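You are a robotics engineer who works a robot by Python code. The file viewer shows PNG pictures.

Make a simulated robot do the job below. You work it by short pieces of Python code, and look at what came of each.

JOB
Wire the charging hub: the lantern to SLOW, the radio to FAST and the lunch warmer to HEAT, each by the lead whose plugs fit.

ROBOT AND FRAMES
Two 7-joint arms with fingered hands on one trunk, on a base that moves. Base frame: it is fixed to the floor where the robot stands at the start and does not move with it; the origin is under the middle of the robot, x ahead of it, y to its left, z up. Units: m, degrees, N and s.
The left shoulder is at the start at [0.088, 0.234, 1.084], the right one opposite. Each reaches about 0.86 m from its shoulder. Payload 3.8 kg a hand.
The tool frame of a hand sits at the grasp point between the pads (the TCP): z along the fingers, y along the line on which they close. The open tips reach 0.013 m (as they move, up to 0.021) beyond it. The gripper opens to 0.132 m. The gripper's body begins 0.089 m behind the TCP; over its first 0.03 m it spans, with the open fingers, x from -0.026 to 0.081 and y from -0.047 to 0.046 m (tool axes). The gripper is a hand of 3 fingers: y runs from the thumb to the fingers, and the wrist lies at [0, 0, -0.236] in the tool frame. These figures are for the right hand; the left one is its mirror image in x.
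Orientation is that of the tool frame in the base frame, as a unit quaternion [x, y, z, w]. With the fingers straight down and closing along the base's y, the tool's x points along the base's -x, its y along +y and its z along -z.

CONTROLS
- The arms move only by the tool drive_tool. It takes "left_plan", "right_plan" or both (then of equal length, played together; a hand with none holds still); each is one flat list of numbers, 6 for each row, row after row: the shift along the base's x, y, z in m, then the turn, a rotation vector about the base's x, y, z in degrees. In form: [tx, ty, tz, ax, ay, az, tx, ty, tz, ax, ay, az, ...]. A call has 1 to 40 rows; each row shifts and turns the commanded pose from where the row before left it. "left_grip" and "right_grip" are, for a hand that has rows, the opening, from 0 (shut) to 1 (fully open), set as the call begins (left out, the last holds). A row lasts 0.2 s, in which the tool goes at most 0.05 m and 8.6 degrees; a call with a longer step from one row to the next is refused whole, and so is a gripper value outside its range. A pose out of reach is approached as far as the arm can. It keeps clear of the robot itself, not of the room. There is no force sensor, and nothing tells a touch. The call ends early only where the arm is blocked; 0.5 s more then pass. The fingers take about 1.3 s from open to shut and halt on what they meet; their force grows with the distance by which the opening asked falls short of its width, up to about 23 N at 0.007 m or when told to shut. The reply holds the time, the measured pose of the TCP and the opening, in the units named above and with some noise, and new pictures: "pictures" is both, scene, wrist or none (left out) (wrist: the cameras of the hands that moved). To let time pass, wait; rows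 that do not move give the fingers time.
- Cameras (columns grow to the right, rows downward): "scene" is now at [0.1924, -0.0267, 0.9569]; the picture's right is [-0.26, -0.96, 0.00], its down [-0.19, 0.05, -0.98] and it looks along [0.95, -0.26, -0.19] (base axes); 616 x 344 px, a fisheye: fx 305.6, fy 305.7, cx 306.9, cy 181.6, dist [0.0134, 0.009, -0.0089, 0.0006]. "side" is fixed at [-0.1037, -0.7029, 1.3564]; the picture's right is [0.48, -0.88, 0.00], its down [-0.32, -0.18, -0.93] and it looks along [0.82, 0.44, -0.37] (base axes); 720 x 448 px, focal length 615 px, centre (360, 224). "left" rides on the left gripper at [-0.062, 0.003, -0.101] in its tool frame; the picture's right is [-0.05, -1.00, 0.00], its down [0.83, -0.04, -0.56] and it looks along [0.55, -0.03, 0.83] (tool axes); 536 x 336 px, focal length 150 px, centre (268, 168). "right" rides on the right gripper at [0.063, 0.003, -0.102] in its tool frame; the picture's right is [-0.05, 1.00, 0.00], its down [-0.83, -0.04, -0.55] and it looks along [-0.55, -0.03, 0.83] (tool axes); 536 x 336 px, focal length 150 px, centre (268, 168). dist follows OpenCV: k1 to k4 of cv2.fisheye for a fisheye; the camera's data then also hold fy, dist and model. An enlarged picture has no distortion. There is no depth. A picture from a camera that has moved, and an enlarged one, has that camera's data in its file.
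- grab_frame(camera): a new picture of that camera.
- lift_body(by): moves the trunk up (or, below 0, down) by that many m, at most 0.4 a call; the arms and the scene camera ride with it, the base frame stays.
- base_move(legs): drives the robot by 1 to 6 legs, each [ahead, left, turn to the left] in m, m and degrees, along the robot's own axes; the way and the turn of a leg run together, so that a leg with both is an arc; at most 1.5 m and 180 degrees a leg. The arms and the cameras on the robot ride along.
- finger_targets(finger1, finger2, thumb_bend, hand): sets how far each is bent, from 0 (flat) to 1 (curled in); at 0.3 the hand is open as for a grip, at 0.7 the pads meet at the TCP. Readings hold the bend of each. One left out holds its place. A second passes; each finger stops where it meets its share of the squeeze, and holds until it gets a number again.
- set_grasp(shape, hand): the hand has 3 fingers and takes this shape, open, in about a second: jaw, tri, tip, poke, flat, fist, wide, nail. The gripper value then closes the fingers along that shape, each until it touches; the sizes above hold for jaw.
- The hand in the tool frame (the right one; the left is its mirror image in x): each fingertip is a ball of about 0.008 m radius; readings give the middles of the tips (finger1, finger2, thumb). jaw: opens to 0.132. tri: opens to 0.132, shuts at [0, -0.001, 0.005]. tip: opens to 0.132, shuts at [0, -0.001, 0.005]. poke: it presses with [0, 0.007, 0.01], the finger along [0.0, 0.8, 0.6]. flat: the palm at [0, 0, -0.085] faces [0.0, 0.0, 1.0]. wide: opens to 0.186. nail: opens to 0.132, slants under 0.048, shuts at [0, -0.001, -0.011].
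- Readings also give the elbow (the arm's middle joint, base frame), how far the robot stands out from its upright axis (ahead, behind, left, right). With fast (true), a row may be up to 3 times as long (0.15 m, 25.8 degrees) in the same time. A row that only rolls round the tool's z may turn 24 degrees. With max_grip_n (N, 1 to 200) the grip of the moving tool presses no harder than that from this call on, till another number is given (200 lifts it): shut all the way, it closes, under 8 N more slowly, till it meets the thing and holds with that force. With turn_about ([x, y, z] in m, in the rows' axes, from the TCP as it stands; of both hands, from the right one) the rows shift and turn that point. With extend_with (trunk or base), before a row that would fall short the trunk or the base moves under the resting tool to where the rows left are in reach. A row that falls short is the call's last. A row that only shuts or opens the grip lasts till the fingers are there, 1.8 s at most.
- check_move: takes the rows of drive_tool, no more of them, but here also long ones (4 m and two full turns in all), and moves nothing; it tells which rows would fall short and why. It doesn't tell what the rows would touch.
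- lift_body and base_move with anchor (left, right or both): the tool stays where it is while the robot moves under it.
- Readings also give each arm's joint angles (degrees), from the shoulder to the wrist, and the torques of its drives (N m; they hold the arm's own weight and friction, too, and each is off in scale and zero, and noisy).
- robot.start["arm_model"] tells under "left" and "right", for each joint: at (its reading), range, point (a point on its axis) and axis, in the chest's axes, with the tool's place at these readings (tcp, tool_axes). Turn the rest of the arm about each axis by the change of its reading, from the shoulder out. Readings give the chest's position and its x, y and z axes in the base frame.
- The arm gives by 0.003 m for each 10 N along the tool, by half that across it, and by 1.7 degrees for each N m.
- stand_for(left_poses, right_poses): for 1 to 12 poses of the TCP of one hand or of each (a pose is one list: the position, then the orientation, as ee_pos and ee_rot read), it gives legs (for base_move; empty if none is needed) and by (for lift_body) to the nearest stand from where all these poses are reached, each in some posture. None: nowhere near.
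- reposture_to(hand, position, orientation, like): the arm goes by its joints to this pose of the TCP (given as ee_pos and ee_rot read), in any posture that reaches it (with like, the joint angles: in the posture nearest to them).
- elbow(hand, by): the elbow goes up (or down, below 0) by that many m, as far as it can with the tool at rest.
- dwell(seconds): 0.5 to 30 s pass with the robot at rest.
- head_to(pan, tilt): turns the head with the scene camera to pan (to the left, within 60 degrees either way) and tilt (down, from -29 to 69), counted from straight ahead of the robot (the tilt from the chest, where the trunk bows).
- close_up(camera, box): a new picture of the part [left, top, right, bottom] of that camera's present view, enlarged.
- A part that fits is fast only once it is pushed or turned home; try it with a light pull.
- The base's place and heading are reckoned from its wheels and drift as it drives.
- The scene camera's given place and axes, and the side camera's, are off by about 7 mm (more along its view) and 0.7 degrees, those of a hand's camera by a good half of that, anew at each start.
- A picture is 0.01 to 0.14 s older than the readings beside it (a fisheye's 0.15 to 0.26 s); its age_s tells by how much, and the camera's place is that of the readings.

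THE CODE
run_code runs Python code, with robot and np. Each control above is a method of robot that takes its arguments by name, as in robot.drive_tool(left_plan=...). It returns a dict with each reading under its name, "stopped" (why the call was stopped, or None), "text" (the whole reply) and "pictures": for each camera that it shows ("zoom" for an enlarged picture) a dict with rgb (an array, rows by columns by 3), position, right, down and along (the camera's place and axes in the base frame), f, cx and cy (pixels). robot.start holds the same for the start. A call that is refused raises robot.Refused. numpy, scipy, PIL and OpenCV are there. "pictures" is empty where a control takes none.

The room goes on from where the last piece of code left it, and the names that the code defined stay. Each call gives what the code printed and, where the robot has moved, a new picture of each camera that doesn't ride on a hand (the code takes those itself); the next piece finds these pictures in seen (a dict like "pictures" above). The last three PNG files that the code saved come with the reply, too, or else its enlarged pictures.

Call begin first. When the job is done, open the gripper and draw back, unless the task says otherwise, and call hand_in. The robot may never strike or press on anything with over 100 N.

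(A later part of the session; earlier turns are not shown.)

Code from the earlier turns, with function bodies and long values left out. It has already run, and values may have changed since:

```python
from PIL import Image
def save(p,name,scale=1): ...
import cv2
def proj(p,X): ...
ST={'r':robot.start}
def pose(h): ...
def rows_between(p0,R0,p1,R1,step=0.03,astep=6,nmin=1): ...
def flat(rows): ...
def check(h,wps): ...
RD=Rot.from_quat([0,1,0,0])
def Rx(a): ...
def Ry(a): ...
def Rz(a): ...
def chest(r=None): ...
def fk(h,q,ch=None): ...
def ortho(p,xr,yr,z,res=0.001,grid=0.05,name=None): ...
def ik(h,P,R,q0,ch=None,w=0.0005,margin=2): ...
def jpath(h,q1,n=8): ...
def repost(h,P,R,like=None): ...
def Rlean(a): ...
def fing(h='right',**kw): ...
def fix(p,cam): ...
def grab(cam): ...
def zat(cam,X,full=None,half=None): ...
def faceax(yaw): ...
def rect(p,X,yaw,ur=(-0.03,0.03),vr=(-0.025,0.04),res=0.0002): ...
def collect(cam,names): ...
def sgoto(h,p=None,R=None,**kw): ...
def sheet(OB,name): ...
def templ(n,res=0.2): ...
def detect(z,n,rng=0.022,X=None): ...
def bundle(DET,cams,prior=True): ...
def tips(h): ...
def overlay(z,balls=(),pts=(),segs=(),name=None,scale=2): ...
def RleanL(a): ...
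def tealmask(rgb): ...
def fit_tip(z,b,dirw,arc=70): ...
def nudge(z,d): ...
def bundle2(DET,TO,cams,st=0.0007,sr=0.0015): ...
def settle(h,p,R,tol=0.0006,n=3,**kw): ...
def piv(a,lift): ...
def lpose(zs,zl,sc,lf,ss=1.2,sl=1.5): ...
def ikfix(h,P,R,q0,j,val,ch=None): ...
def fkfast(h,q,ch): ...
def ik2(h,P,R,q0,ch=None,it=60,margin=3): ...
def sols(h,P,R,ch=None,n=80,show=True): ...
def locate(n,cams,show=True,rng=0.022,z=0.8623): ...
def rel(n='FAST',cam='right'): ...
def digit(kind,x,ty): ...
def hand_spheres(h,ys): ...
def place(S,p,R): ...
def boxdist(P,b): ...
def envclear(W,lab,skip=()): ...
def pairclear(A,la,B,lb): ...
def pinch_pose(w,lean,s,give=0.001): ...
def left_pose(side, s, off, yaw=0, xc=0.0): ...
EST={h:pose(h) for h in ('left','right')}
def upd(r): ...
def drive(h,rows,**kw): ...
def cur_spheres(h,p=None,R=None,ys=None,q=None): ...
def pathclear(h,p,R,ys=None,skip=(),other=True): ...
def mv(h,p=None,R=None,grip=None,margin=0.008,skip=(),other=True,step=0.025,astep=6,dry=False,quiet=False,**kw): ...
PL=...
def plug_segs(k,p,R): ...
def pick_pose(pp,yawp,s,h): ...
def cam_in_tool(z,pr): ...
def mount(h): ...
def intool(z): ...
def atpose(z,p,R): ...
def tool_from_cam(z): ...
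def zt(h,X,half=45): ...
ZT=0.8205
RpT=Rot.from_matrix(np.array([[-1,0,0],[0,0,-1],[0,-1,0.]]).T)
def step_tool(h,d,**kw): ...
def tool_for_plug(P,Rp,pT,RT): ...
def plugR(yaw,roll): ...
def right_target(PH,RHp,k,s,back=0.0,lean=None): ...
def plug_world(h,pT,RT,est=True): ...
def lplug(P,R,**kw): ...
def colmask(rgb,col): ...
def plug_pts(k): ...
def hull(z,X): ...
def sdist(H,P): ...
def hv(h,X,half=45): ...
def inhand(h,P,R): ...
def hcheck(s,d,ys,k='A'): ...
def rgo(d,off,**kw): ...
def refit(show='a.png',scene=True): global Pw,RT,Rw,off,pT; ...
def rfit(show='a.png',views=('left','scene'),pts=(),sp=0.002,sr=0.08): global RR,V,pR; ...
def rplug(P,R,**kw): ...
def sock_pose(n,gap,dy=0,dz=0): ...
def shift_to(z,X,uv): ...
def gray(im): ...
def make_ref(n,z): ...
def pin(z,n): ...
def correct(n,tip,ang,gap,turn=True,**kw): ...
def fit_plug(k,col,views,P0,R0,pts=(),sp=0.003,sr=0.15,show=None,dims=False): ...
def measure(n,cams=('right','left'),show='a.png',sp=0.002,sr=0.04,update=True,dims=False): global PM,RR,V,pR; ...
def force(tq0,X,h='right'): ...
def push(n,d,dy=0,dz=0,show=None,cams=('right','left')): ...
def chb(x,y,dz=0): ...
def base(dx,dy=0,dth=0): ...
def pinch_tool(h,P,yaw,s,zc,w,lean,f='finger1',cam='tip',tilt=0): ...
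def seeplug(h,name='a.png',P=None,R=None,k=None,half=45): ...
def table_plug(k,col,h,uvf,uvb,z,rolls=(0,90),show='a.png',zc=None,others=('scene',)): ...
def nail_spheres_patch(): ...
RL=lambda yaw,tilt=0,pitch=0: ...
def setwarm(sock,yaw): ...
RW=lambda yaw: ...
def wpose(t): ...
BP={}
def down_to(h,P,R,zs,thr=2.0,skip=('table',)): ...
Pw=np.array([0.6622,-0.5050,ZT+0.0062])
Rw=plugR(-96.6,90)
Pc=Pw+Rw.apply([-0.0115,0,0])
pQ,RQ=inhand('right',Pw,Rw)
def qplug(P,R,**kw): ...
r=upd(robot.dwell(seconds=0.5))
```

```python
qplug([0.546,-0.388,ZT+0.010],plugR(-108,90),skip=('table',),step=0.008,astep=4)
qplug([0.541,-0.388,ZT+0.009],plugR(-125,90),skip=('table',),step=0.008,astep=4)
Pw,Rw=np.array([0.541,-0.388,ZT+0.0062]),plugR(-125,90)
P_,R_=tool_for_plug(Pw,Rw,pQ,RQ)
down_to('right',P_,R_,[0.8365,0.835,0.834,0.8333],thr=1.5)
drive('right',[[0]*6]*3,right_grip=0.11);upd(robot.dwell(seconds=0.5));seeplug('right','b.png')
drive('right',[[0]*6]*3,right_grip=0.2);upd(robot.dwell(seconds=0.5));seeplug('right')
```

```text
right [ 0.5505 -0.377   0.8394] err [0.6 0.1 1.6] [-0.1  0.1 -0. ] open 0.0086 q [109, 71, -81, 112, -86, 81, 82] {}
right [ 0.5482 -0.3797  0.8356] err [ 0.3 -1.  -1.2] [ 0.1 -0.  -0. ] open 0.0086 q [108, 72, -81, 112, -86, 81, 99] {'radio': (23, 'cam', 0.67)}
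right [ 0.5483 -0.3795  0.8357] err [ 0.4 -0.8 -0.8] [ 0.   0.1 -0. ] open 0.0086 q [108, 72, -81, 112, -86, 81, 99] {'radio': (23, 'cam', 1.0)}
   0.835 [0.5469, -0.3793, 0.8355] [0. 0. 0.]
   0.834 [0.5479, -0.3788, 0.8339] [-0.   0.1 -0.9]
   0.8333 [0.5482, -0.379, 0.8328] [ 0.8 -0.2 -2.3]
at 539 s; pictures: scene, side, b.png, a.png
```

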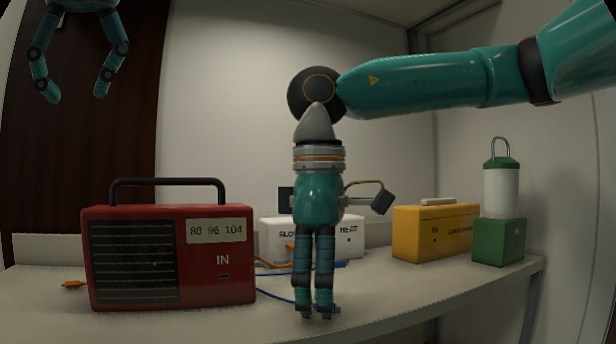

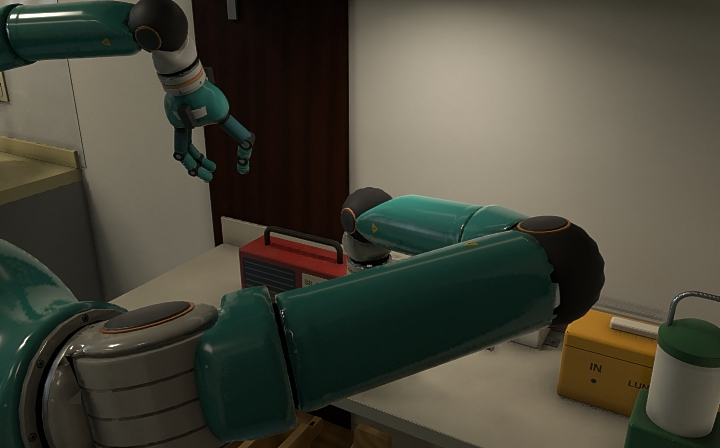

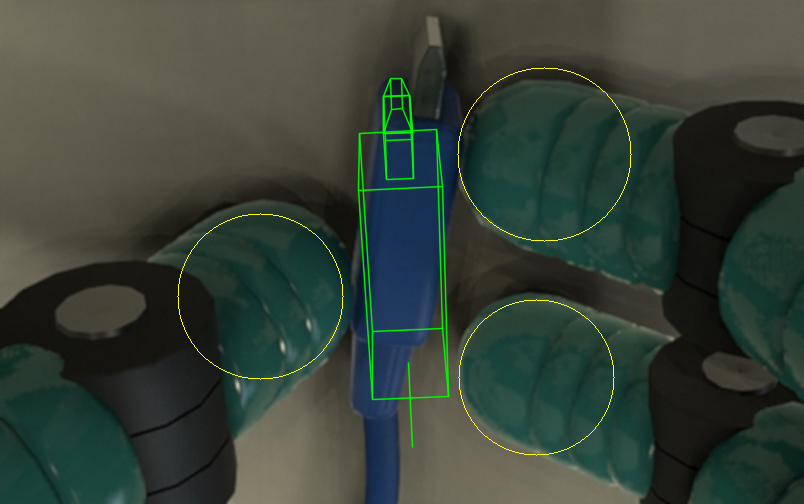

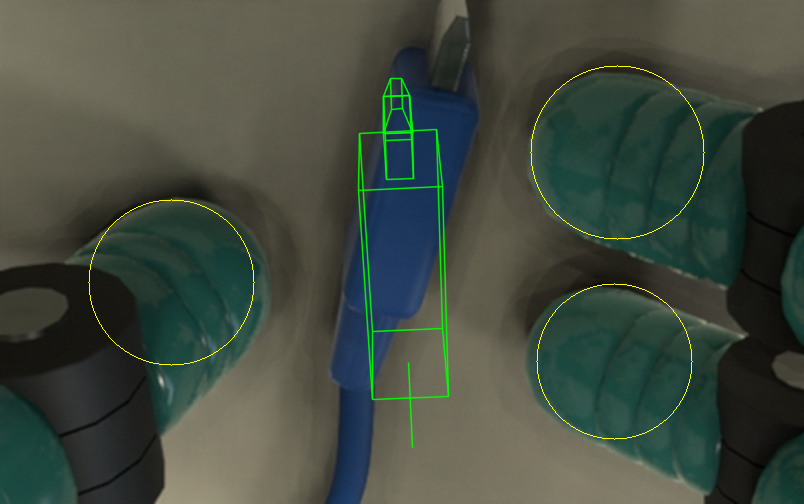

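```python
mv('right',EST['right'][0]+[0,0,0.05],skip=('table',),step=0.01);upd(robot.dwell(seconds=0.5))
P0=Pw+Rw.apply([0.006,0,0]);R0=plugR(-137,90);c=P0+R0.apply([-0.01,0,0])
Pw,Rw,off=fit_plug('C','blue',[(hv('right',c,45),0.0004),(zat('scene',c,half=26),0.0015)],P0,R0,show='a.png',sp=0.004,sr=0.2)
print(Pw,Rw.as_euler('ZYX',degrees=True).round(1),(np.array(off)*1000).round(1).tolist())
save(zat('scene',[0.58,-0.37,0.84],half=60),'c.png',1.2)
```

```text
right [ 0.5487 -0.3794  0.883 ] err [ 0.7 -0.6 -0.2] [-0.1 -0.1  0. ] open 0.026 q [114, 73, -79, 112, -81, 85, 98] {'radio': (23, 'cam', 0.0)}
[ 0.5343 -0.3917  0.8279] [-140.7    2.    88.8] [[-0.1, 0.0, -0.1], [1.9, -0.4, 1.6]]
at 542 s; pictures: scene, side, a.png, c.png
```

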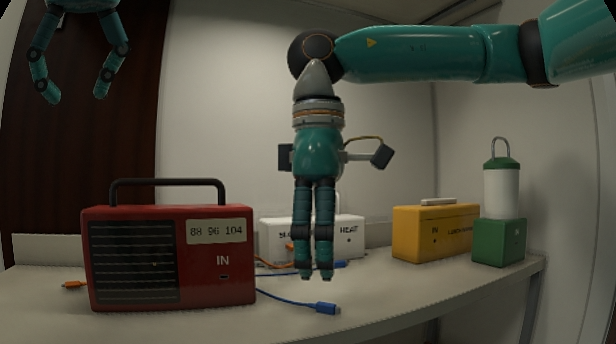

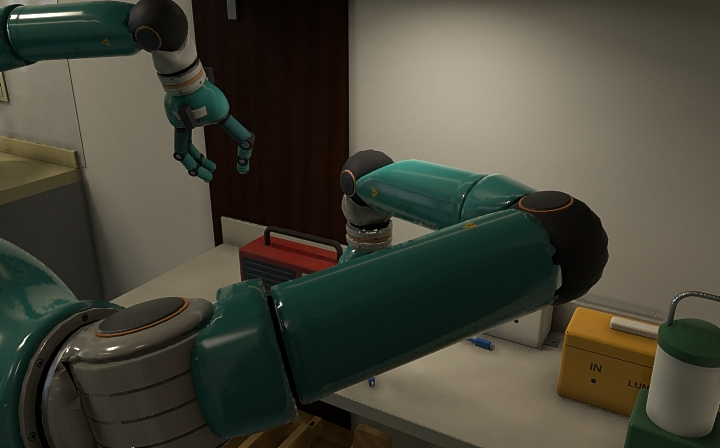

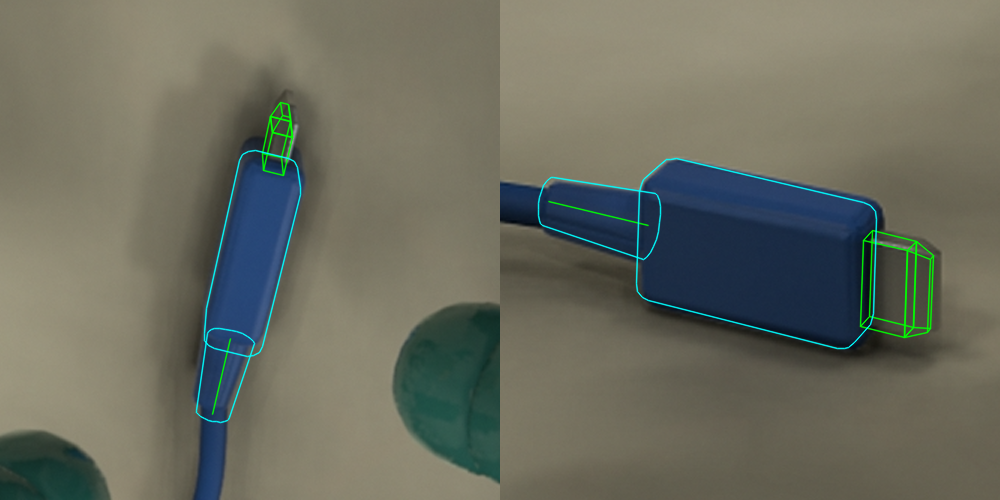

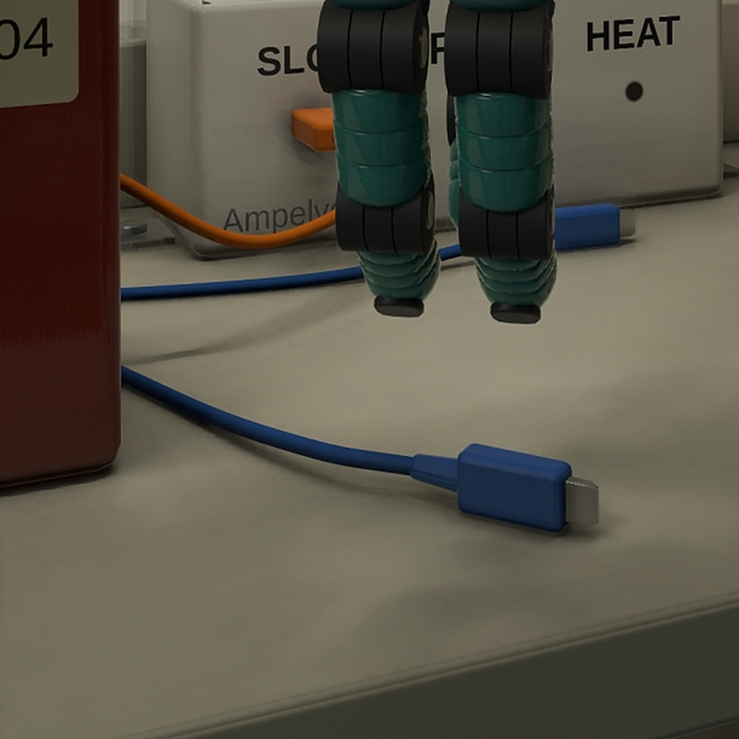

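```python
c=Pw+Rw.apply([-0.01,0,0]);V=[(hv('right',c,45),0.0004),(zat('scene',c,half=26),0.0015)]
ims=[]
for z,_ in V:
    u,v=proj(z,c).astype(int);m=colmask(z['rgb'],'blue');t=tealmask(z['rgb'])
    im=np.clip(z['rgb'].astype(float)*2,0,255).astype(np.uint8);im2=im.copy();im2[m]=[255,0,0];im2[t&~m]=[0,255,0]
    h=110 if z['cam']=='right' else 200
    cr=lambda a:cv2.resize(a[max(v-h,0):v+h,max(u-h,0):u+h],(500,500),interpolation=cv2.INTER_NEAREST)
    ims.append(np.vstack([cr(im),cr(im2)]))
Image.fromarray(np.hstack(ims)).save('a.png')
z=V[0][0];uv=proj(z,Pw+Rw.apply([0,-0.003,0.0028])).astype(int);print(z['rgb'][uv[1]-8:uv[1]+8,uv[0]].tolist())
m0=dict(PL['C']);P,R,off=fit_plug('C','blue',V,Pw,Rw,show='b.png',sp=0.004,sr=0.2,dims=True);print(P,R.as_euler('ZYX',degrees=True));PL['C']=m0
```

```text
[[37, 42, 49], [38, 42, 49], [39, 44, 50], [39, 43, 49], [39, 44, 50], [36, 41, 47], [38, 41, 47], [37, 40, 45], [37, 40, 46], [36, 40, 49], [32, 40, 53], [27, 40, 60], [28, 45, 73], [26, 47, 80], [27, 51, 87], [31, 56, 95]]
dims {'L': np.float64(26.93), 'W': np.float64(12.99), 'T': np.float64(8.41)} bias [-0.26 -0.25]
[ 0.5344 -0.3917  0.8271] [-140.0749    2.4307   87.8483]
at 542 s; pictures: a.png, b.png
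```

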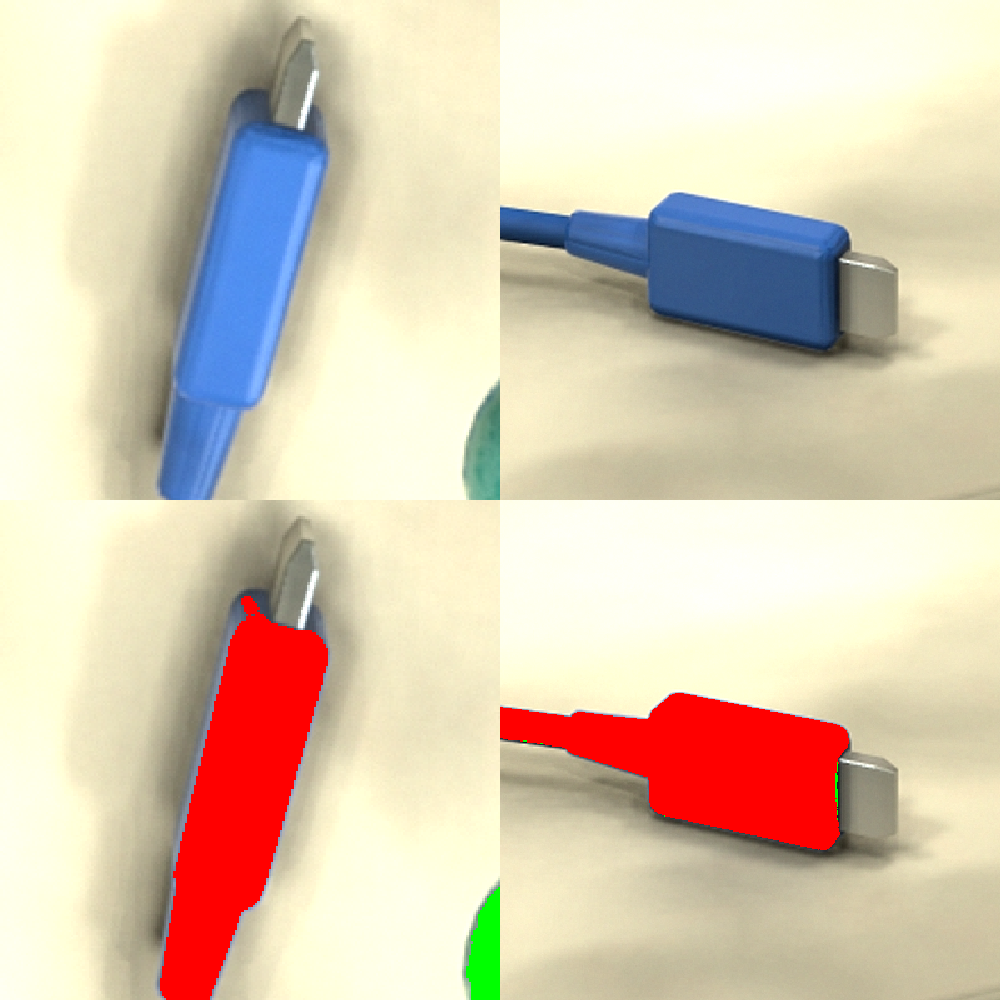

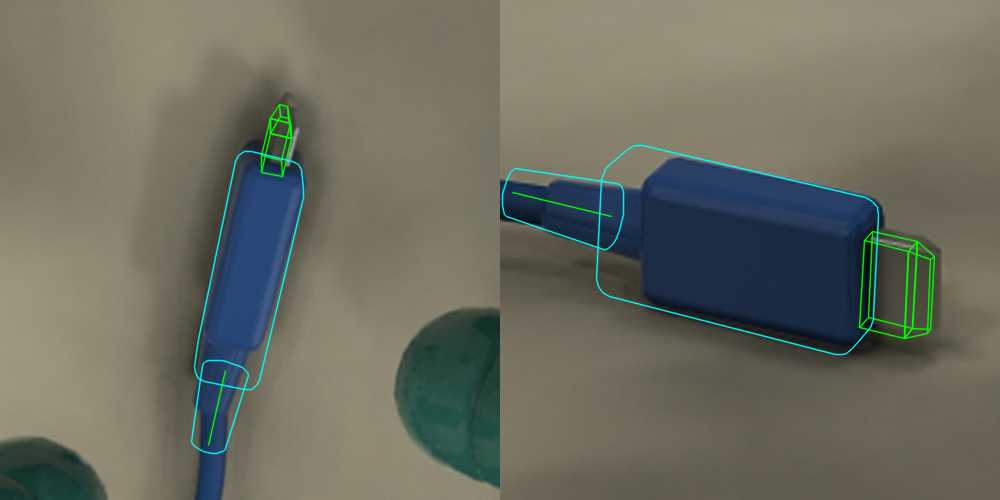

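```python
def tealmask(rgb):
    a=cv2.GaussianBlur(rgb,(0,0),0.8).astype(np.float32);R_,G_,B_=a[...,0],a[...,1],a[...,2]
    return (G_>R_*1.22+2)&(B_>R_*1.1)&(B_>0.72*G_)&((B_-G_)<0.5*(G_-R_))
def colmask(rgb,col):
    a=cv2.GaussianBlur(rgb,(0,0),0.7).astype(np.float32)+1;R_,G_,B_=a[...,0],a[...,1],a[...,2]
    if col=='orange': return (R_>1.45*G_)&(G_>1.55*B_)&(R_>30)
    if col=='blue': return (B_>1.18*R_)&((B_-G_)>0.6*(G_-R_)+2)&(B_>G_+3)
    if col=='black': return (a.max(2)<62)&(a.max(2)-a.min(2)<14)
m0=dict(PL['C']);P,R,off=fit_plug('C','blue',V,Pw,Rw,show='b.png',sp=0.004,sr=0.2,dims=True);print(P,R.as_euler('ZYX',degrees=True),np.array(off)*1000);print(PL['C']);PL['C']=m0
```

```text
dims {'L': np.float64(23.49), 'W': np.float64(12.6), 'T': np.float64(7.2)} bias [-0.15 -0.19]
[ 0.5334 -0.392   0.8273] [-142.0935   -0.0005   89.9229] [[-0.056   0.0019 -0.0748]
 [ 0.9131  0.0239  1.131 ]]
{'L': np.float64(0.02348777319912049), 'W': np.float64(0.012595757576611983), 'T': np.float64(0.007203488835982733), 'sl': 0.0065, 'sw': 0.0083, 'st': 0.0025, 'ch': 0.002, 'tw': 0.007, 'tt': 0.001, 'rl': 0.011}
at 542 s; pictures: b.png
```

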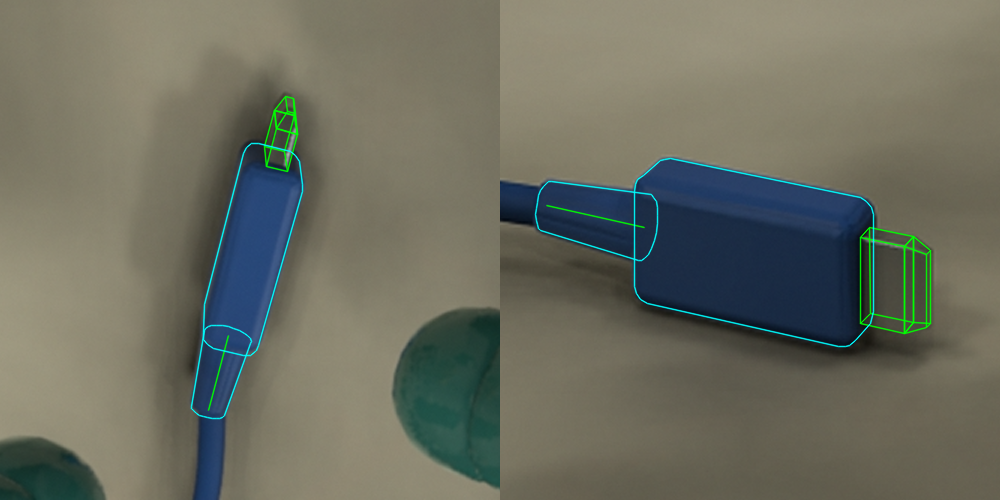

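```python
PL['C'].update(L=0.0235,W=0.0126,T=0.0072);Pw,Rw=P,R
mv('right',[0.57,-0.47,0.99],Rz(-70)*Rlean(10))
mv('right',[0.62,-0.58,1.0],Rz(10)*Rlean(40))
yw=-142.1
Pt,Rt=pick_pose(Pw,yw,-0.0085,0.0085);print(Pt)
mv('left',[0.54,-0.25,1.05],Rz(-60)*RleanL(15),grip=0.2)
mv('left',Pt+[0,0.01,0.13],Rt)
mv('left',Pt+[0,0,0.03],Rt);upd(robot.dwell(seconds=0.5))
c=Pw+Rw.apply([-0.01,0,0])
P,R,off=fit_plug('C','blue',[(hv('left',c,45),0.0),(zat('scene',c,half=26),0.0015)],Pw,Rw,show='a.png',sp=0.003,sr=0.05);print(P,R.as_euler('ZYX',degrees=True),np.array(off)*1000)
print({k:(round(v[0]*1000),v[1]) for k,v in pathclear('left',Pt,Rt).items() if v[0]<0.05})
```

```text
right [ 0.5699 -0.4697  0.9913] err [-0.1  0.3  1.3] [-0.3 -0.2 -0.1] open 0.026 q [120, 80, -73, 105, -81, 103, 32] {}
right [ 0.6184 -0.5797  0.9994] err [-1.6  0.3 -0.6] [-0.  -0.2  0.2] open 0.026 q [107, 113, -74, 116, -87, 52, -66] {}
[ 0.5401 -0.3868  0.8337]
left [ 0.5412 -0.25    1.051 ] err [1.2 0.  1. ] [-0.1 -0.2  0.1] open 0.0273 q [136, 42, -73, 92, -72, 85, -67] {}
left [ 0.5388 -0.3767  0.9638] err [-1.3  0.1  0.1] [-0.1 -0.1  0.2] open 0.0273 q [135, 7, -75, 51, -77, 96, -158] {}
left [ 0.5391 -0.386   0.8626] err [-1.   0.8 -1.1] [-0.1 -0.   0.2] open 0.0273 q [126, 3, -80, 52, -82, 87, -156] {}
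[ 0.5333 -0.392   0.8275] [-141.7899    0.1746   91.5259] [[-0.     -0.     -0.0001]
 [ 0.9794  0.0344  1.2072]]
{'table': (0, 'f1'), 'radio': (36, 'cam')}
at 556 s; pictures: scene, side, a.png
```

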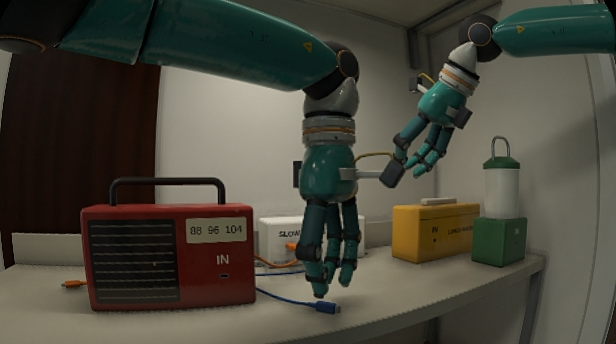

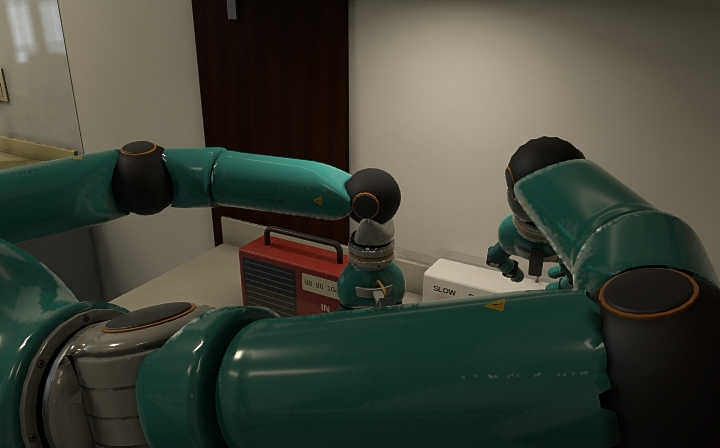

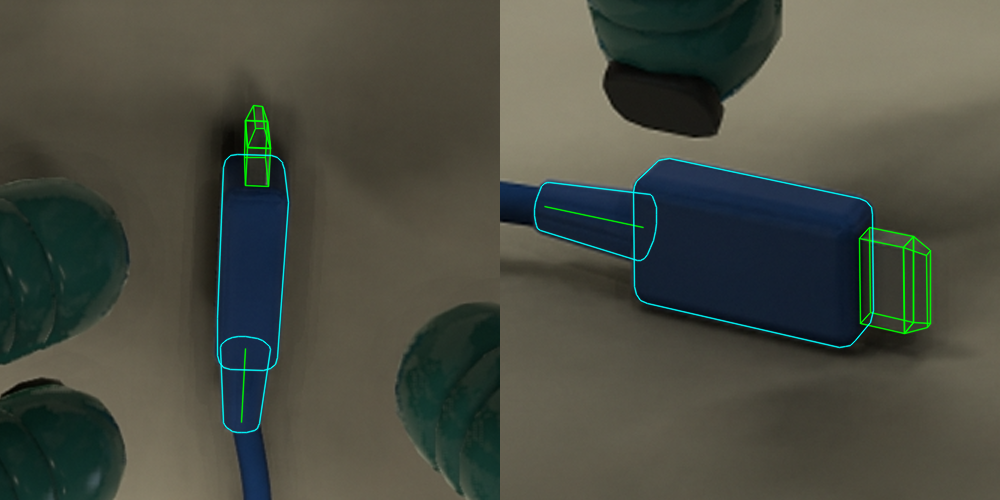

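```python
Pw,Rw=P,plugR(-142,90)
Pt,Rt=pick_pose(Pw,-142,-0.0085,0.0085)
down_to('left',Pt,Rt,[0.843,0.838,0.835,0.8335,0.8325],thr=1.5)
seeplug('left','b.png')
drive('left',[[0]*6]*3,left_grip=0.09,max_grip_n=12);r=drive('left',[[0]*6]*2,left_grip=0.0);r=upd(robot.dwell(seconds=0.5))
print(r['left_opening'],(np.array(r['left_fingertips'])*1000).round(1).tolist())
pT,RT=inhand('left',Pw,Rw);print(pT*1000,(RpT.inv()*RT).as_rotvec(degrees=True))
mv('left',EST['left'][0]+[0,0,0.02],skip=('table',),step=0.006);upd(robot.dwell(seconds=0.5))
Pw,Rw=plug_world('left',pT,RT);c=Pw+Rw.apply([-0.01,0,0])
Pw,Rw,off=fit_plug('C','blue',[(hv('left',c,45),0.0),(zat('scene',c,half=26),0.0015)],Pw,Rw,show='a.png',sp=0.002,sr=0.08)
pT,RT=inhand('left',Pw,Rw);print(pT*1000,(RpT.inv()*RT).as_rotvec(degrees=True),np.array(off)*1000)
```

```text
left [ 0.5392 -0.3856  0.844 ] err [-0.8  1.2  1. ] [-0.1 -0.   0.1] open 0.0273 q [125, 2, -81, 52, -83, 86, -156] {}
   0.838 [0.5386, -0.3873, 0.8384] [0. 0. 0.]
   0.835 [0.54, -0.3856, 0.8349] [-0.2 -0.   0.5]
   0.8335 [0.5401, -0.3871, 0.8352] [-0.3 -0.1 -0.1]
   0.8325 [0.5401, -0.3871, 0.8351] [ 0.1 -0.3 -4.3]
0.0083 [[-11.4, 10.3, 4.1], [12.2, 10.2, 4.2], [0.1, -10.2, 3.7]]
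[-8.4772 -0.1133  5.8231] [-0.1339 -0.055  -0.0097]
left [ 0.541  -0.3869  0.8523] err [ 1.  0. -1.] [-0.1 -0.1  0. ] open 0.0084 q [126, 2, -80, 51, -83, 86, -157] {}
[-8.8221  0.5606  6.296 ] [-4.8629  2.9279 -1.2602] [[-0.0001  0.     -0.0001]
 [ 1.0628  0.3123  1.5025]]
at 566 s; pictures: scene, side, b.png, a.png
```

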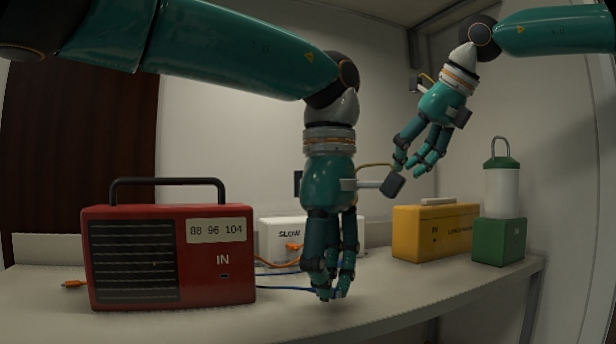

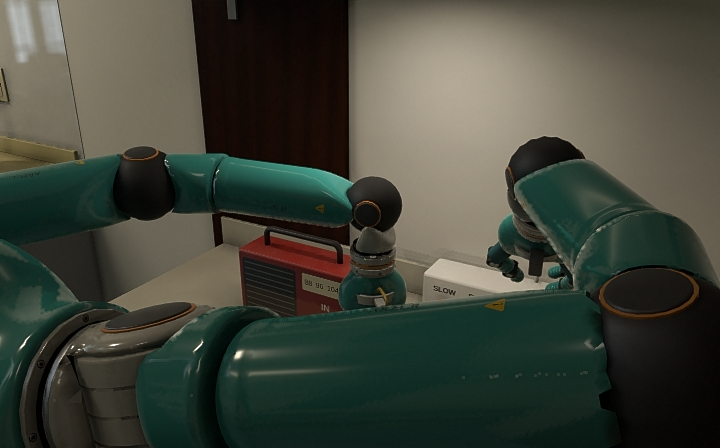

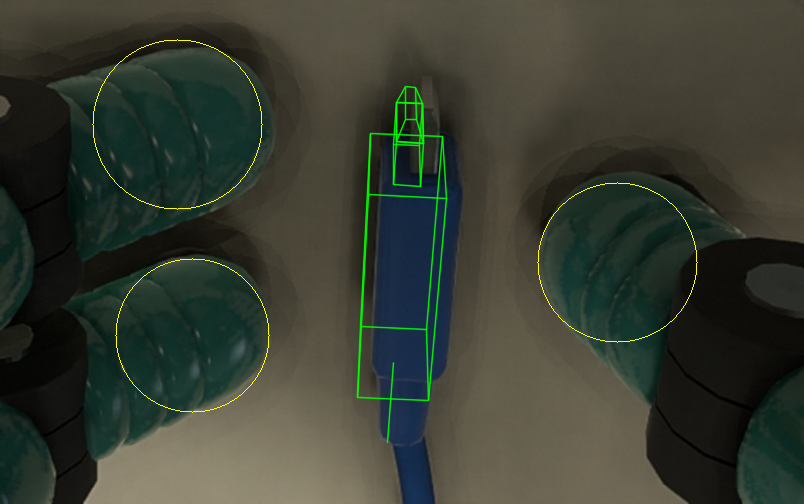

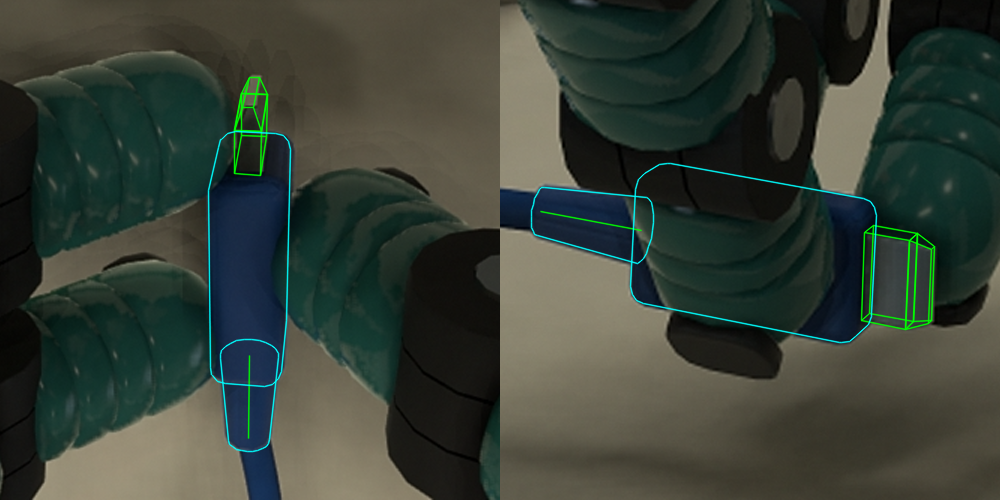

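```python
def lplug(P,R,**kw):
    P_,R_=tool_for_plug(P,R,pT,RT);return mv('left',P_,R_,**kw)
ppT=pT.copy()
r=upd(robot.elbow(hand='right',by=-0.08));print(r['right_joint angles'],r['right_elbow'])
lplug([0.47,-0.415,0.90],plugR(-150,90),step=0.012)
lplug([0.455,-0.42,0.945],plugR(-145,90),step=0.012)
upd(robot.dwell(seconds=0.5));save(grab('scene'),'b.png',1.6)
lplug([0.52,-0.41,0.955],plugR(-60,85),step=0.012)
upd(robot.dwell(seconds=0.5));save(grab('right'),'a.png',2);print(ST['r']['left_opening'])
```

```text
[115.8, 112.9, -81.5, 115.7, -87.8, 52.7, -66.4] [0.1938, -0.7255, 1.1672]
left [ 0.4771 -0.4119  0.9051] err [-0.4 -1.9 -0.9] [ 0.4 -0.1 -0.1] open 0.0084 q [130, 6, -76, 67, -82, 86, -154] {'table': (19, 'f1', 0.0)}
left [ 0.463  -0.4131  0.9498] err [ 1.   1.2 -1.2] [ 0.1 -0.2 -0.1] open 0.0079 q [135, 7, -73, 68, -79, 89, -147] {}
left [ 0.5152 -0.4013  0.9609] err [-0.2  1.  -0.2] [-0.1 -0.5  0.1] open 0.0077 q [138, 5, -77, 52, -74, 92, -75] {}
0.0077
at 575 s; pictures: scene, side, b.png, a.png
```

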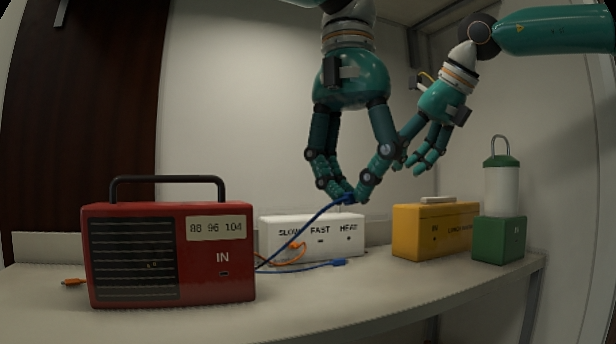

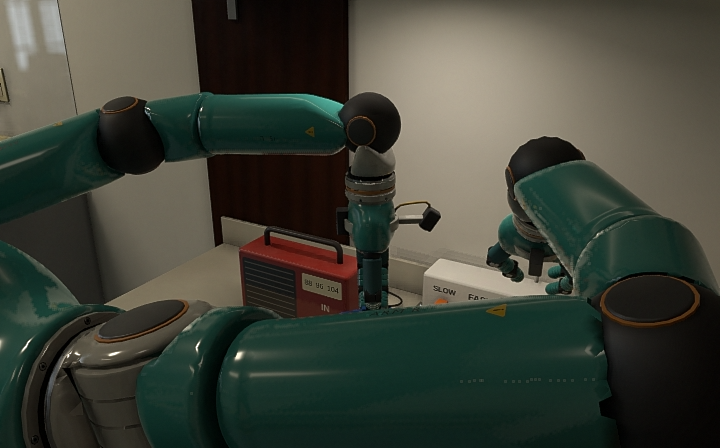

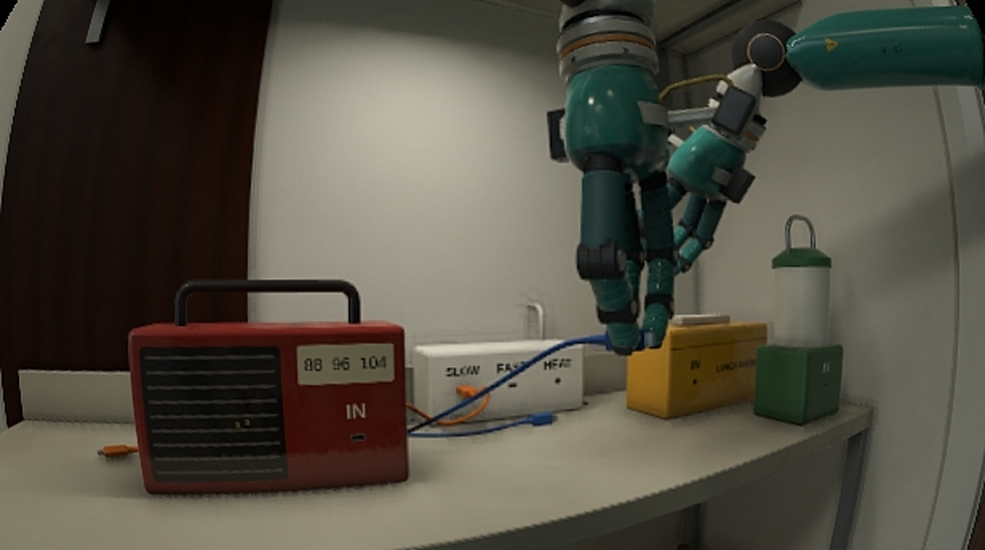

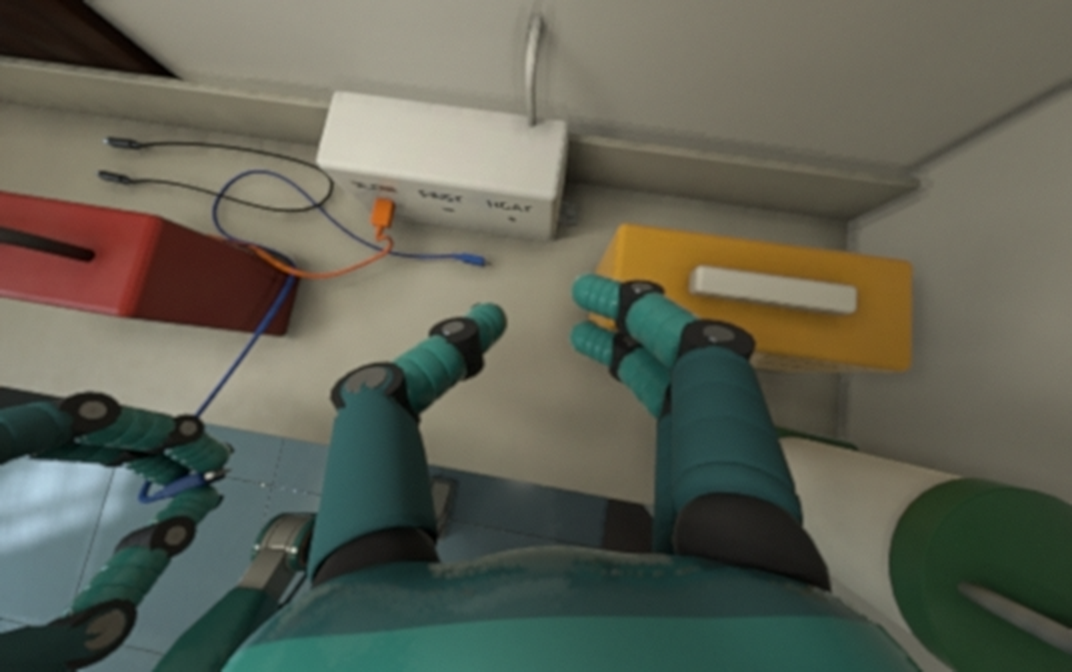

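```python
PH=np.array([0.555,-0.39,0.955]);RHp=plugR(35,15)
lplug([0.54,-0.40,0.96],plugR(-15,60),step=0.012)
lplug(PH+[0,0,0.01],plugR(20,35),step=0.012)
lplug(PH+[0,0,0.005],RHp,step=0.012,dry=True)
upd(robot.dwell(seconds=0.5));save(grab('right'),'a.png',2);save(zat('scene',[0.56,-0.38,0.9],half=90),'b.png',1.4);print(ST['r']['left_opening'])
print(locate('radio',['scene','right']))
```

```text
left [ 0.5309 -0.3956  0.9658] err [-1.1 -0.3  0.2] [-0.3 -0.2  0.1] open 0.0077 q [128, 22, -74, 72, -70, 71, -30] {}
left [ 0.5443 -0.3909  0.969 ] err [-0.7 -2.1  0. ] [ 0.2 -0.2  0. ] open 0.0076 q [125, 37, -81, 105, -111, 42, 38] {}
NOT MOVED left {} every row is in reach
0.0076
   radio scene 0.85 [-1.4  0.2] [ 0.595  -0.2772  0.8623]
   radio right 0.02 [-10.7  -2.6] [ 0.5982 -0.2727  0.8623]
[ 0.595  -0.2772  0.8623]
at 580 s; pictures: scene, side, a.png, b.png
```

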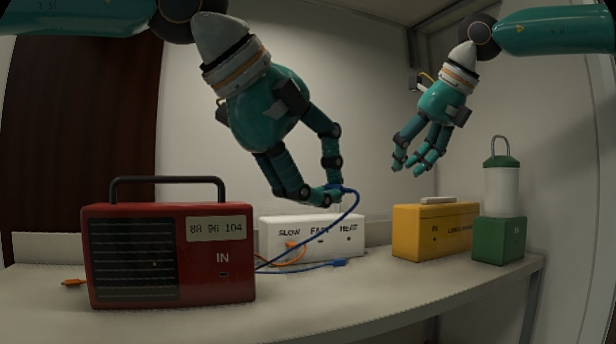

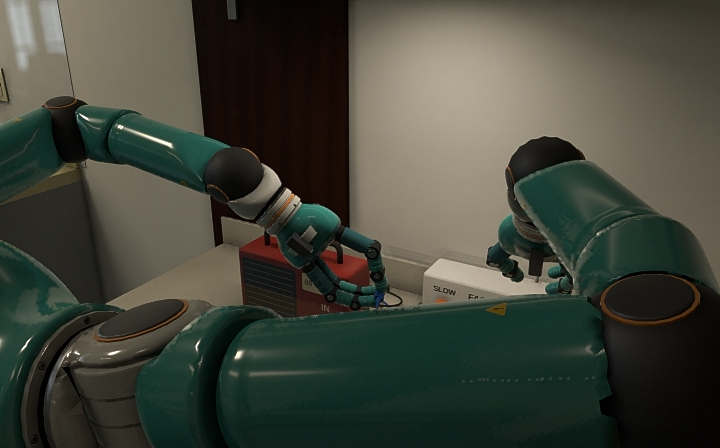

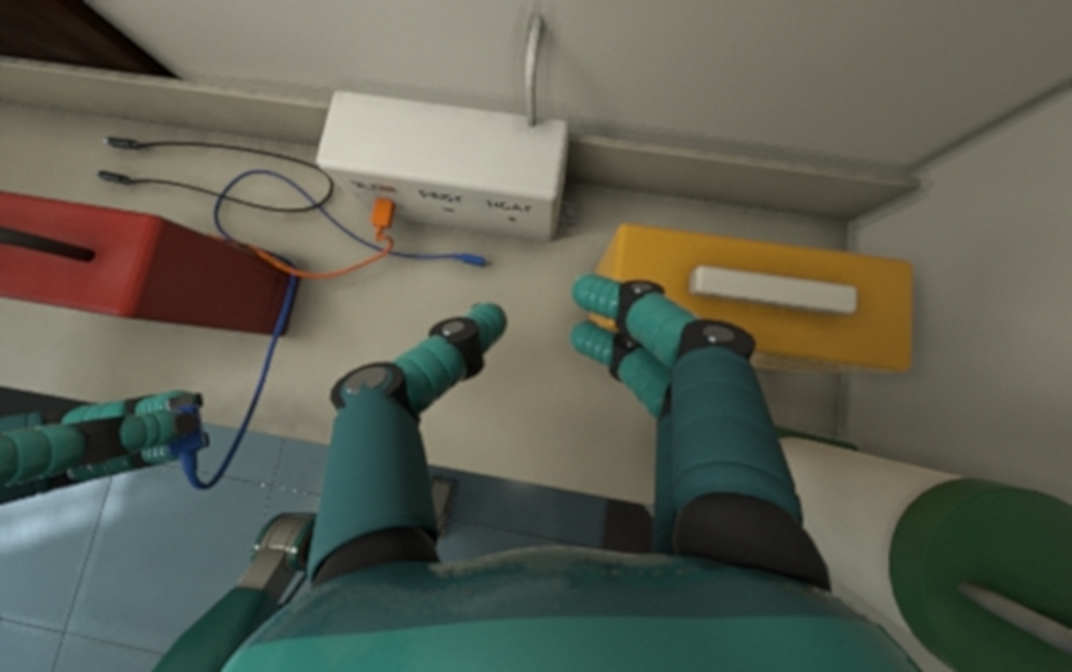

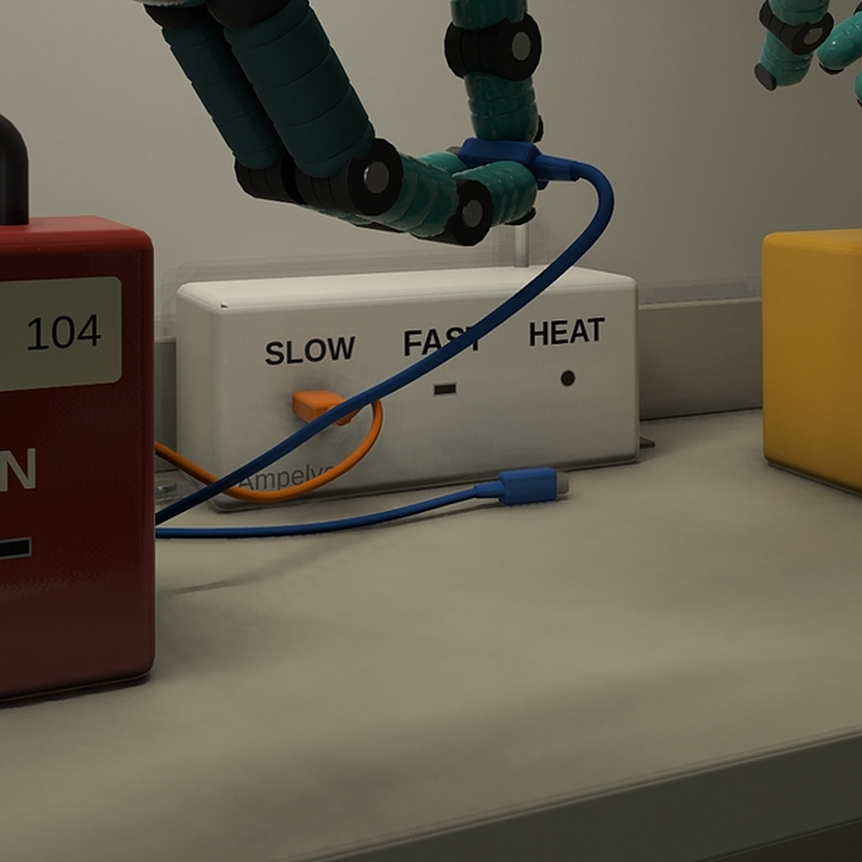

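```python
SP=-0.0145;LEAN=60
Ps,Rs_=sock_pose('radio',0.0);Pr,Rr=right_target(Ps,Rs_,'C',SP)
RH=lambda t:Rz(-2)*Ry(-t)*Rz(-90)*RD
for b in [(-0.05,-0.18),(-0.05,-0.10),(-0.10,-0.10)]:
    print('BASE',b);print(' right at radio');sols('right',Pr,Rr,ch=chb(*b),n=25)
    print(' left handle');sols('left',[0.634,-0.235,0.975],RH(50),ch=chb(*b),n=20)
    print(' right handover');sols('right',*right_target(PH,RHp,'C',SP),ch=chb(*b),n=20)
    print(' left handover');sols('left',*tool_for_plug(PH,RHp,pT,RT),ch=chb(*b),n=12)
```

```text
BASE (-0.05, -0.18)
 right at radio
   [ 50.  -9.  -4. 115. -24. -78. 126.] elbow [ 0.15 -0.33  0.78]
   [ 50. -19.   3. 115. 152.  73. -64.] elbow [ 0.13 -0.28  0.79]
   [ 63.  30. -34. 115.  -3. -89. 169.] elbow [ 0.24 -0.51  0.84]
   [  83.   48.  -61.  116.   11.  -87. -162.] elbow [ 0.3  -0.56  0.96]
   [ 104.   53.  -87.  117. -161.   81.   38.] elbow [ 0.32 -0.56  1.06]
 left handle
   [  89.  -18.    7.   81.  149.   90. -165.] elbow [ 0.25 -0.13  0.93]
   [ 89. -20.   9.  81. -32. -89.  14.] elbow [ 0.25 -0.13  0.93]
   [ 103.   22.  -47.   82. -155.   92. -118.] elbow [0.35 0.03 1.02]
   [106.  25. -52.  82.  30. -90.  65.] elbow [0.36 0.04 1.04]
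 right handover
   [  59.   20.   30.  116.   53. -103.  107.] elbow [ 0.22 -0.49  0.82]
   [  53.   32.   20.  115. -118.   90.  -64.] elbow [ 0.2  -0.56  0.83]
   [  48.   68.   -3.  115. -100.   53.  -51.] elbow [ 0.16 -0.7   0.95]
   [ 57.  88. -27. 116.  91. -31. 131.] elbow [ 0.15 -0.72  1.06]
   [ 71.  94. -46. 116. -84.  22. -50.] elbow [ 0.15 -0.72  1.1 ]
   [ 136.   -5.  122.  117.  136.  111. -168.] elbow [ 0.31 -0.26  1.14]
   [102.  98. -82. 117. 103. -14. 126.] elbow [ 0.15 -0.71  1.14]
   [ 139.   -3.  126.  117.  -46. -109.    9.] elbow [ 0.31 -0.27  1.16]
   [-59. 123.  75. 109. -55.  11. -73.] elbow [ 0.15 -0.7   1.16]
   [-37. 125.  51. 109. 161.  -7.  75.] elbow [ 0.15 -0.68  1.19]
   [ -34.  126.   47.  109.   -8.    6. -115.] elbow [ 0.15 -0.68  1.19]
   [ 150.   93. -140.  116.   11.    4. -137.] elbow [ 0.16 -0.69  1.21]
   [ 151.   92. -142.  116. -159.   -4.   33.] elbow [ 0.16 -0.68  1.21]
   [ 153.   92. -144.  116.   33.    4. -159.] elbow [ 0.17 -0.68  1.21]
 left handover
   [  71.  -12.  -10.   93. -161.   67.  -17.] elbow [ 0.22 -0.08  0.85]
   [ 70. -20.  -2.  93.  15. -70. 154.] elbow [ 0.2  -0.11  0.85]
   [  78.    7.  -29.   94. -152.   58.    5.] elbow [0.28 0.   0.87]
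   [  81.   13.  -35.   94.   30.  -55. -168.] elbow [0.3  0.02 0.89]
   [ 100.   30.  -64.   95.   31.  -40. -133.] elbow [0.35 0.08 1.01]
   [122.  35. -93.  95.  17. -30. -94.] elbow [0.36 0.07 1.12]
BASE (-0.05, -0.1)
 right at radio
   [ 49.  -4.   6. 120. -13. -79. 118.] elbow [ 0.15 -0.29  0.77]
   [ 50.  21. -11. 120.  -4. -83. 145.] elbow [ 0.18 -0.41  0.79]
   [ 57.  42. -28. 120.   5. -83. 169.] elbow [ 0.21 -0.5   0.86]
   [  78.   62.  -58.  121.   14.  -78. -162.] elbow [ 0.26 -0.55  0.98]
 left handle
   [ 97. -18.   1.  64. -28. -86.  30.] elbow [ 0.26 -0.06  0.96]
   [  97.  -19.    1.   64.  151.   86. -151.] elbow [ 0.26 -0.07  0.96]
   [ 110.   10.  -50.   65. -156.   88. -116.] elbow [0.34 0.04 1.04]
   [111.  11. -52.  65.  26. -87.  65.] elbow [0.34 0.04 1.05]
 right handover
   [  58.   28.   37.  108.   61. -104.  101.] elbow [ 0.22 -0.46  0.83]
   [  63.   21.   44.  108. -127.  112.  -84.] elbow [ 0.24 -0.42  0.84]
   [ 40.  64.  12. 107. -90.  62. -68.] elbow [ 0.13 -0.62  0.93]
   [ 38.  86.  -4. 107. 108. -39. 107.] elbow [ 0.11 -0.65  1.03]
   [ 39.  90.  -8. 107. -67.  35. -75.] elbow [ 0.11 -0.65  1.05]
   [ 53. 100. -31. 108. -47.  25. -88.] elbow [ 0.11 -0.65  1.11]
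   [ 74. 104. -56. 109. -37.  22. -97.] elbow [ 0.11 -0.65  1.14]
   [-58. 117.  72. 101. 161. -20.  67.] elbow [ 0.12 -0.63  1.16]
   [ 136.   12.  125.  109.  -54. -111.    3.] elbow [ 0.34 -0.26  1.17]
   [ -27.  120.   37.  102.    1.   19. -129.] elbow [ 0.12 -0.62  1.18]
   [  -8.  135.    4.  103.   51.   27. -169.] elbow [ 0.15 -0.57  1.24]
   [  -7.  144.   -4.  103. -113.  -36.    2.] elbow [ 0.17 -0.54  1.27]
 left handover
   [ 78. -20. -10.  79.  12. -59. 164.] elbow [ 0.22 -0.05  0.88]
   [  82.   -6.  -26.   79. -161.   55.    2.] elbow [0.27 0.   0.89]
   [  86.    1.  -35.   79.   23.  -51. -168.] elbow [0.29 0.03 0.91]
   [ 103.   16.  -63.   80.   29.  -40. -136.] elbow [0.34 0.08 1.  ]
   [ 122.   21.  -90.   80.   24.  -30. -101.] elbow [0.35 0.07 1.1 ]
   [ 131.   20. -103.   80.   16.  -26.  -78.] elbow [0.34 0.06 1.15]
BASE (-0.1, -0.1)
 right at radio
   [ 55.  13.  -3. 109.  -5. -77. 135.] elbow [ 0.15 -0.37  0.79]
   [ 57. -10.  15. 109. -15. -73. 110.] elbow [ 0.13 -0.25  0.8 ]
   [ 63.  42. -30. 110.   8. -76. 169.] elbow [ 0.19 -0.49  0.88]
   [  84.   60.  -63.  111.   17.  -70. -163.] elbow [ 0.23 -0.54  1.  ]
   [  99.   64.  -83.  111. -161.   66.   31.] elbow [ 0.24 -0.53  1.06]
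 left handle
   [ 107.  -17.   12.   46.  149.   75. -150.] elbow [ 0.23 -0.07  1.01]
   [107. -18.  15.  46. -34. -74.  29.] elbow [ 0.23 -0.07  1.01]
   [ 114.    5.  -45.   47. -159.   77. -125.] elbow [0.28 0.01 1.06]
   [115.   7. -49.  47.  25. -77.  57.] elbow [0.28 0.01 1.06]
 right handover
   [  65.   26.   38.   97.   54. -103.   94.] elbow [ 0.2  -0.44  0.86]
   [  72.   18.   47.   97. -137.  111.  -93.] elbow [ 0.22 -0.39  0.87]
   [  56.   42.   22.   96. -109.   85.  -77.] elbow [ 0.16 -0.52  0.87]
   [ 51.  66.   1.  96. -88.  59. -72.] elbow [ 0.12 -0.61  0.95]
   [ 54.  80. -16.  96. 107. -43. 104.] elbow [ 0.11 -0.63  1.02]
   [ 67.  91. -40.  97. -55.  32. -85.] elbow [ 0.1  -0.64  1.08]
   [ 91.  96. -72.  98. -37.  25. -99.] elbow [ 0.11 -0.63  1.13]
   [ 129.   10.  118.   98.  136.  110. -164.] elbow [ 0.3  -0.26  1.13]
   [ 132.   12.  123.   97.  -49. -107.   12.] elbow [ 0.29 -0.27  1.15]
   [ -63.  125.   76.   88.  -15.   24. -116.] elbow [ 0.11 -0.61  1.15]
   [ -39.  129.   45.   89.   12.   24. -136.] elbow [ 0.12 -0.59  1.19]
   [ 146.   91. -141.   97.   15.   21. -142.] elbow [ 0.12 -0.6   1.2 ]
   [ 148.   90. -144.   97. -161.  -22.   34.] elbow [ 0.13 -0.6   1.21]
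   [ -20.  144.   10.   90. -123.  -35.   13.] elbow [ 0.14 -0.54  1.24]
 left handover
   [  86.  -15.   -8.   65. -161.   52.  -17.] elbow [ 0.21 -0.03  0.91]
   [ 86. -20.   0.  65.  15. -53. 157.] elbow [ 0.19 -0.05  0.91]
   [  91.   -1.  -30.   66. -151.   45.    3.] elbow [0.25 0.02 0.93]
   [  94.    5.  -39.   66.   33.  -41. -169.] elbow [0.27 0.04 0.95]
   [ 110.   16.  -71.   67.   39.  -28. -137.] elbow [0.3  0.06 1.04]
   [ 131.   17. -106.   67.   18.  -15.  -80.] elbow [0.29 0.04 1.14]
at 580 s; pictures: none, as the robot has not moved
```

```python
def base(dx,dy=0,dth=0,anchor=None):
    kw={'anchor':anchor} if anchor else {}
    r=upd(robot.base_move(legs=[[float(dx),float(dy),float(dth)]],**kw));r=upd(robot.dwell(seconds=0.5))
    for h in EST: EST[h]=pose(h)
    print('base',r['robot x, y, heading'],r['stands out'],'L',r['left_ee_pos'],'R',r['right_ee_pos']);return r
base(-0.14,0.02,0,'left')
PH=np.array([0.56,-0.39,0.96])
lplug(PH,RHp,step=0.012)
print(ST['r']['right_joint angles'],ST['r']['right_elbow'])
upd(robot.head_to(pan=-20,tilt=-10))
P_,R_=right_target(PH,RHp,'C',SP,0.06);print(P_);mv('right',P_+[0,-0.03,0.03],R_,dry=True)
print(robot.check_move(right_plan=flat(rows_between(*EST['right'],P_+[0,-0.03,0.03],R_)))['text'])
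```

```text
base [-0.0719, -0.1619, 0.0] [0.665, 0.28, 0.3, 0.617] L [0.5448, -0.3895, 0.9672] R [0.4785, -0.559, 1.0002]
left [ 0.548  -0.3903  0.9644] err [-1.4  0.2  2.2] [-0.4  0.2 -0.2] open 0.0069 q [108, 28, -72, 86, -147, 33, 51] {}
[115.5, 112.8, -81.6, 115.7, -87.9, 52.4, -66.3] [0.05, -0.7029, 1.1735]
[ 0.5028 -0.4357  0.9873]
NOT MOVED right {} every row is in reach
every row is in reach
right fingertips at the last pose, as now bent (base frame): [[0.521, -0.481, 1.008], [0.504, -0.474, 0.993], [0.5, -0.446, 1.027]]
at 587 s; pictures: scene, side
```

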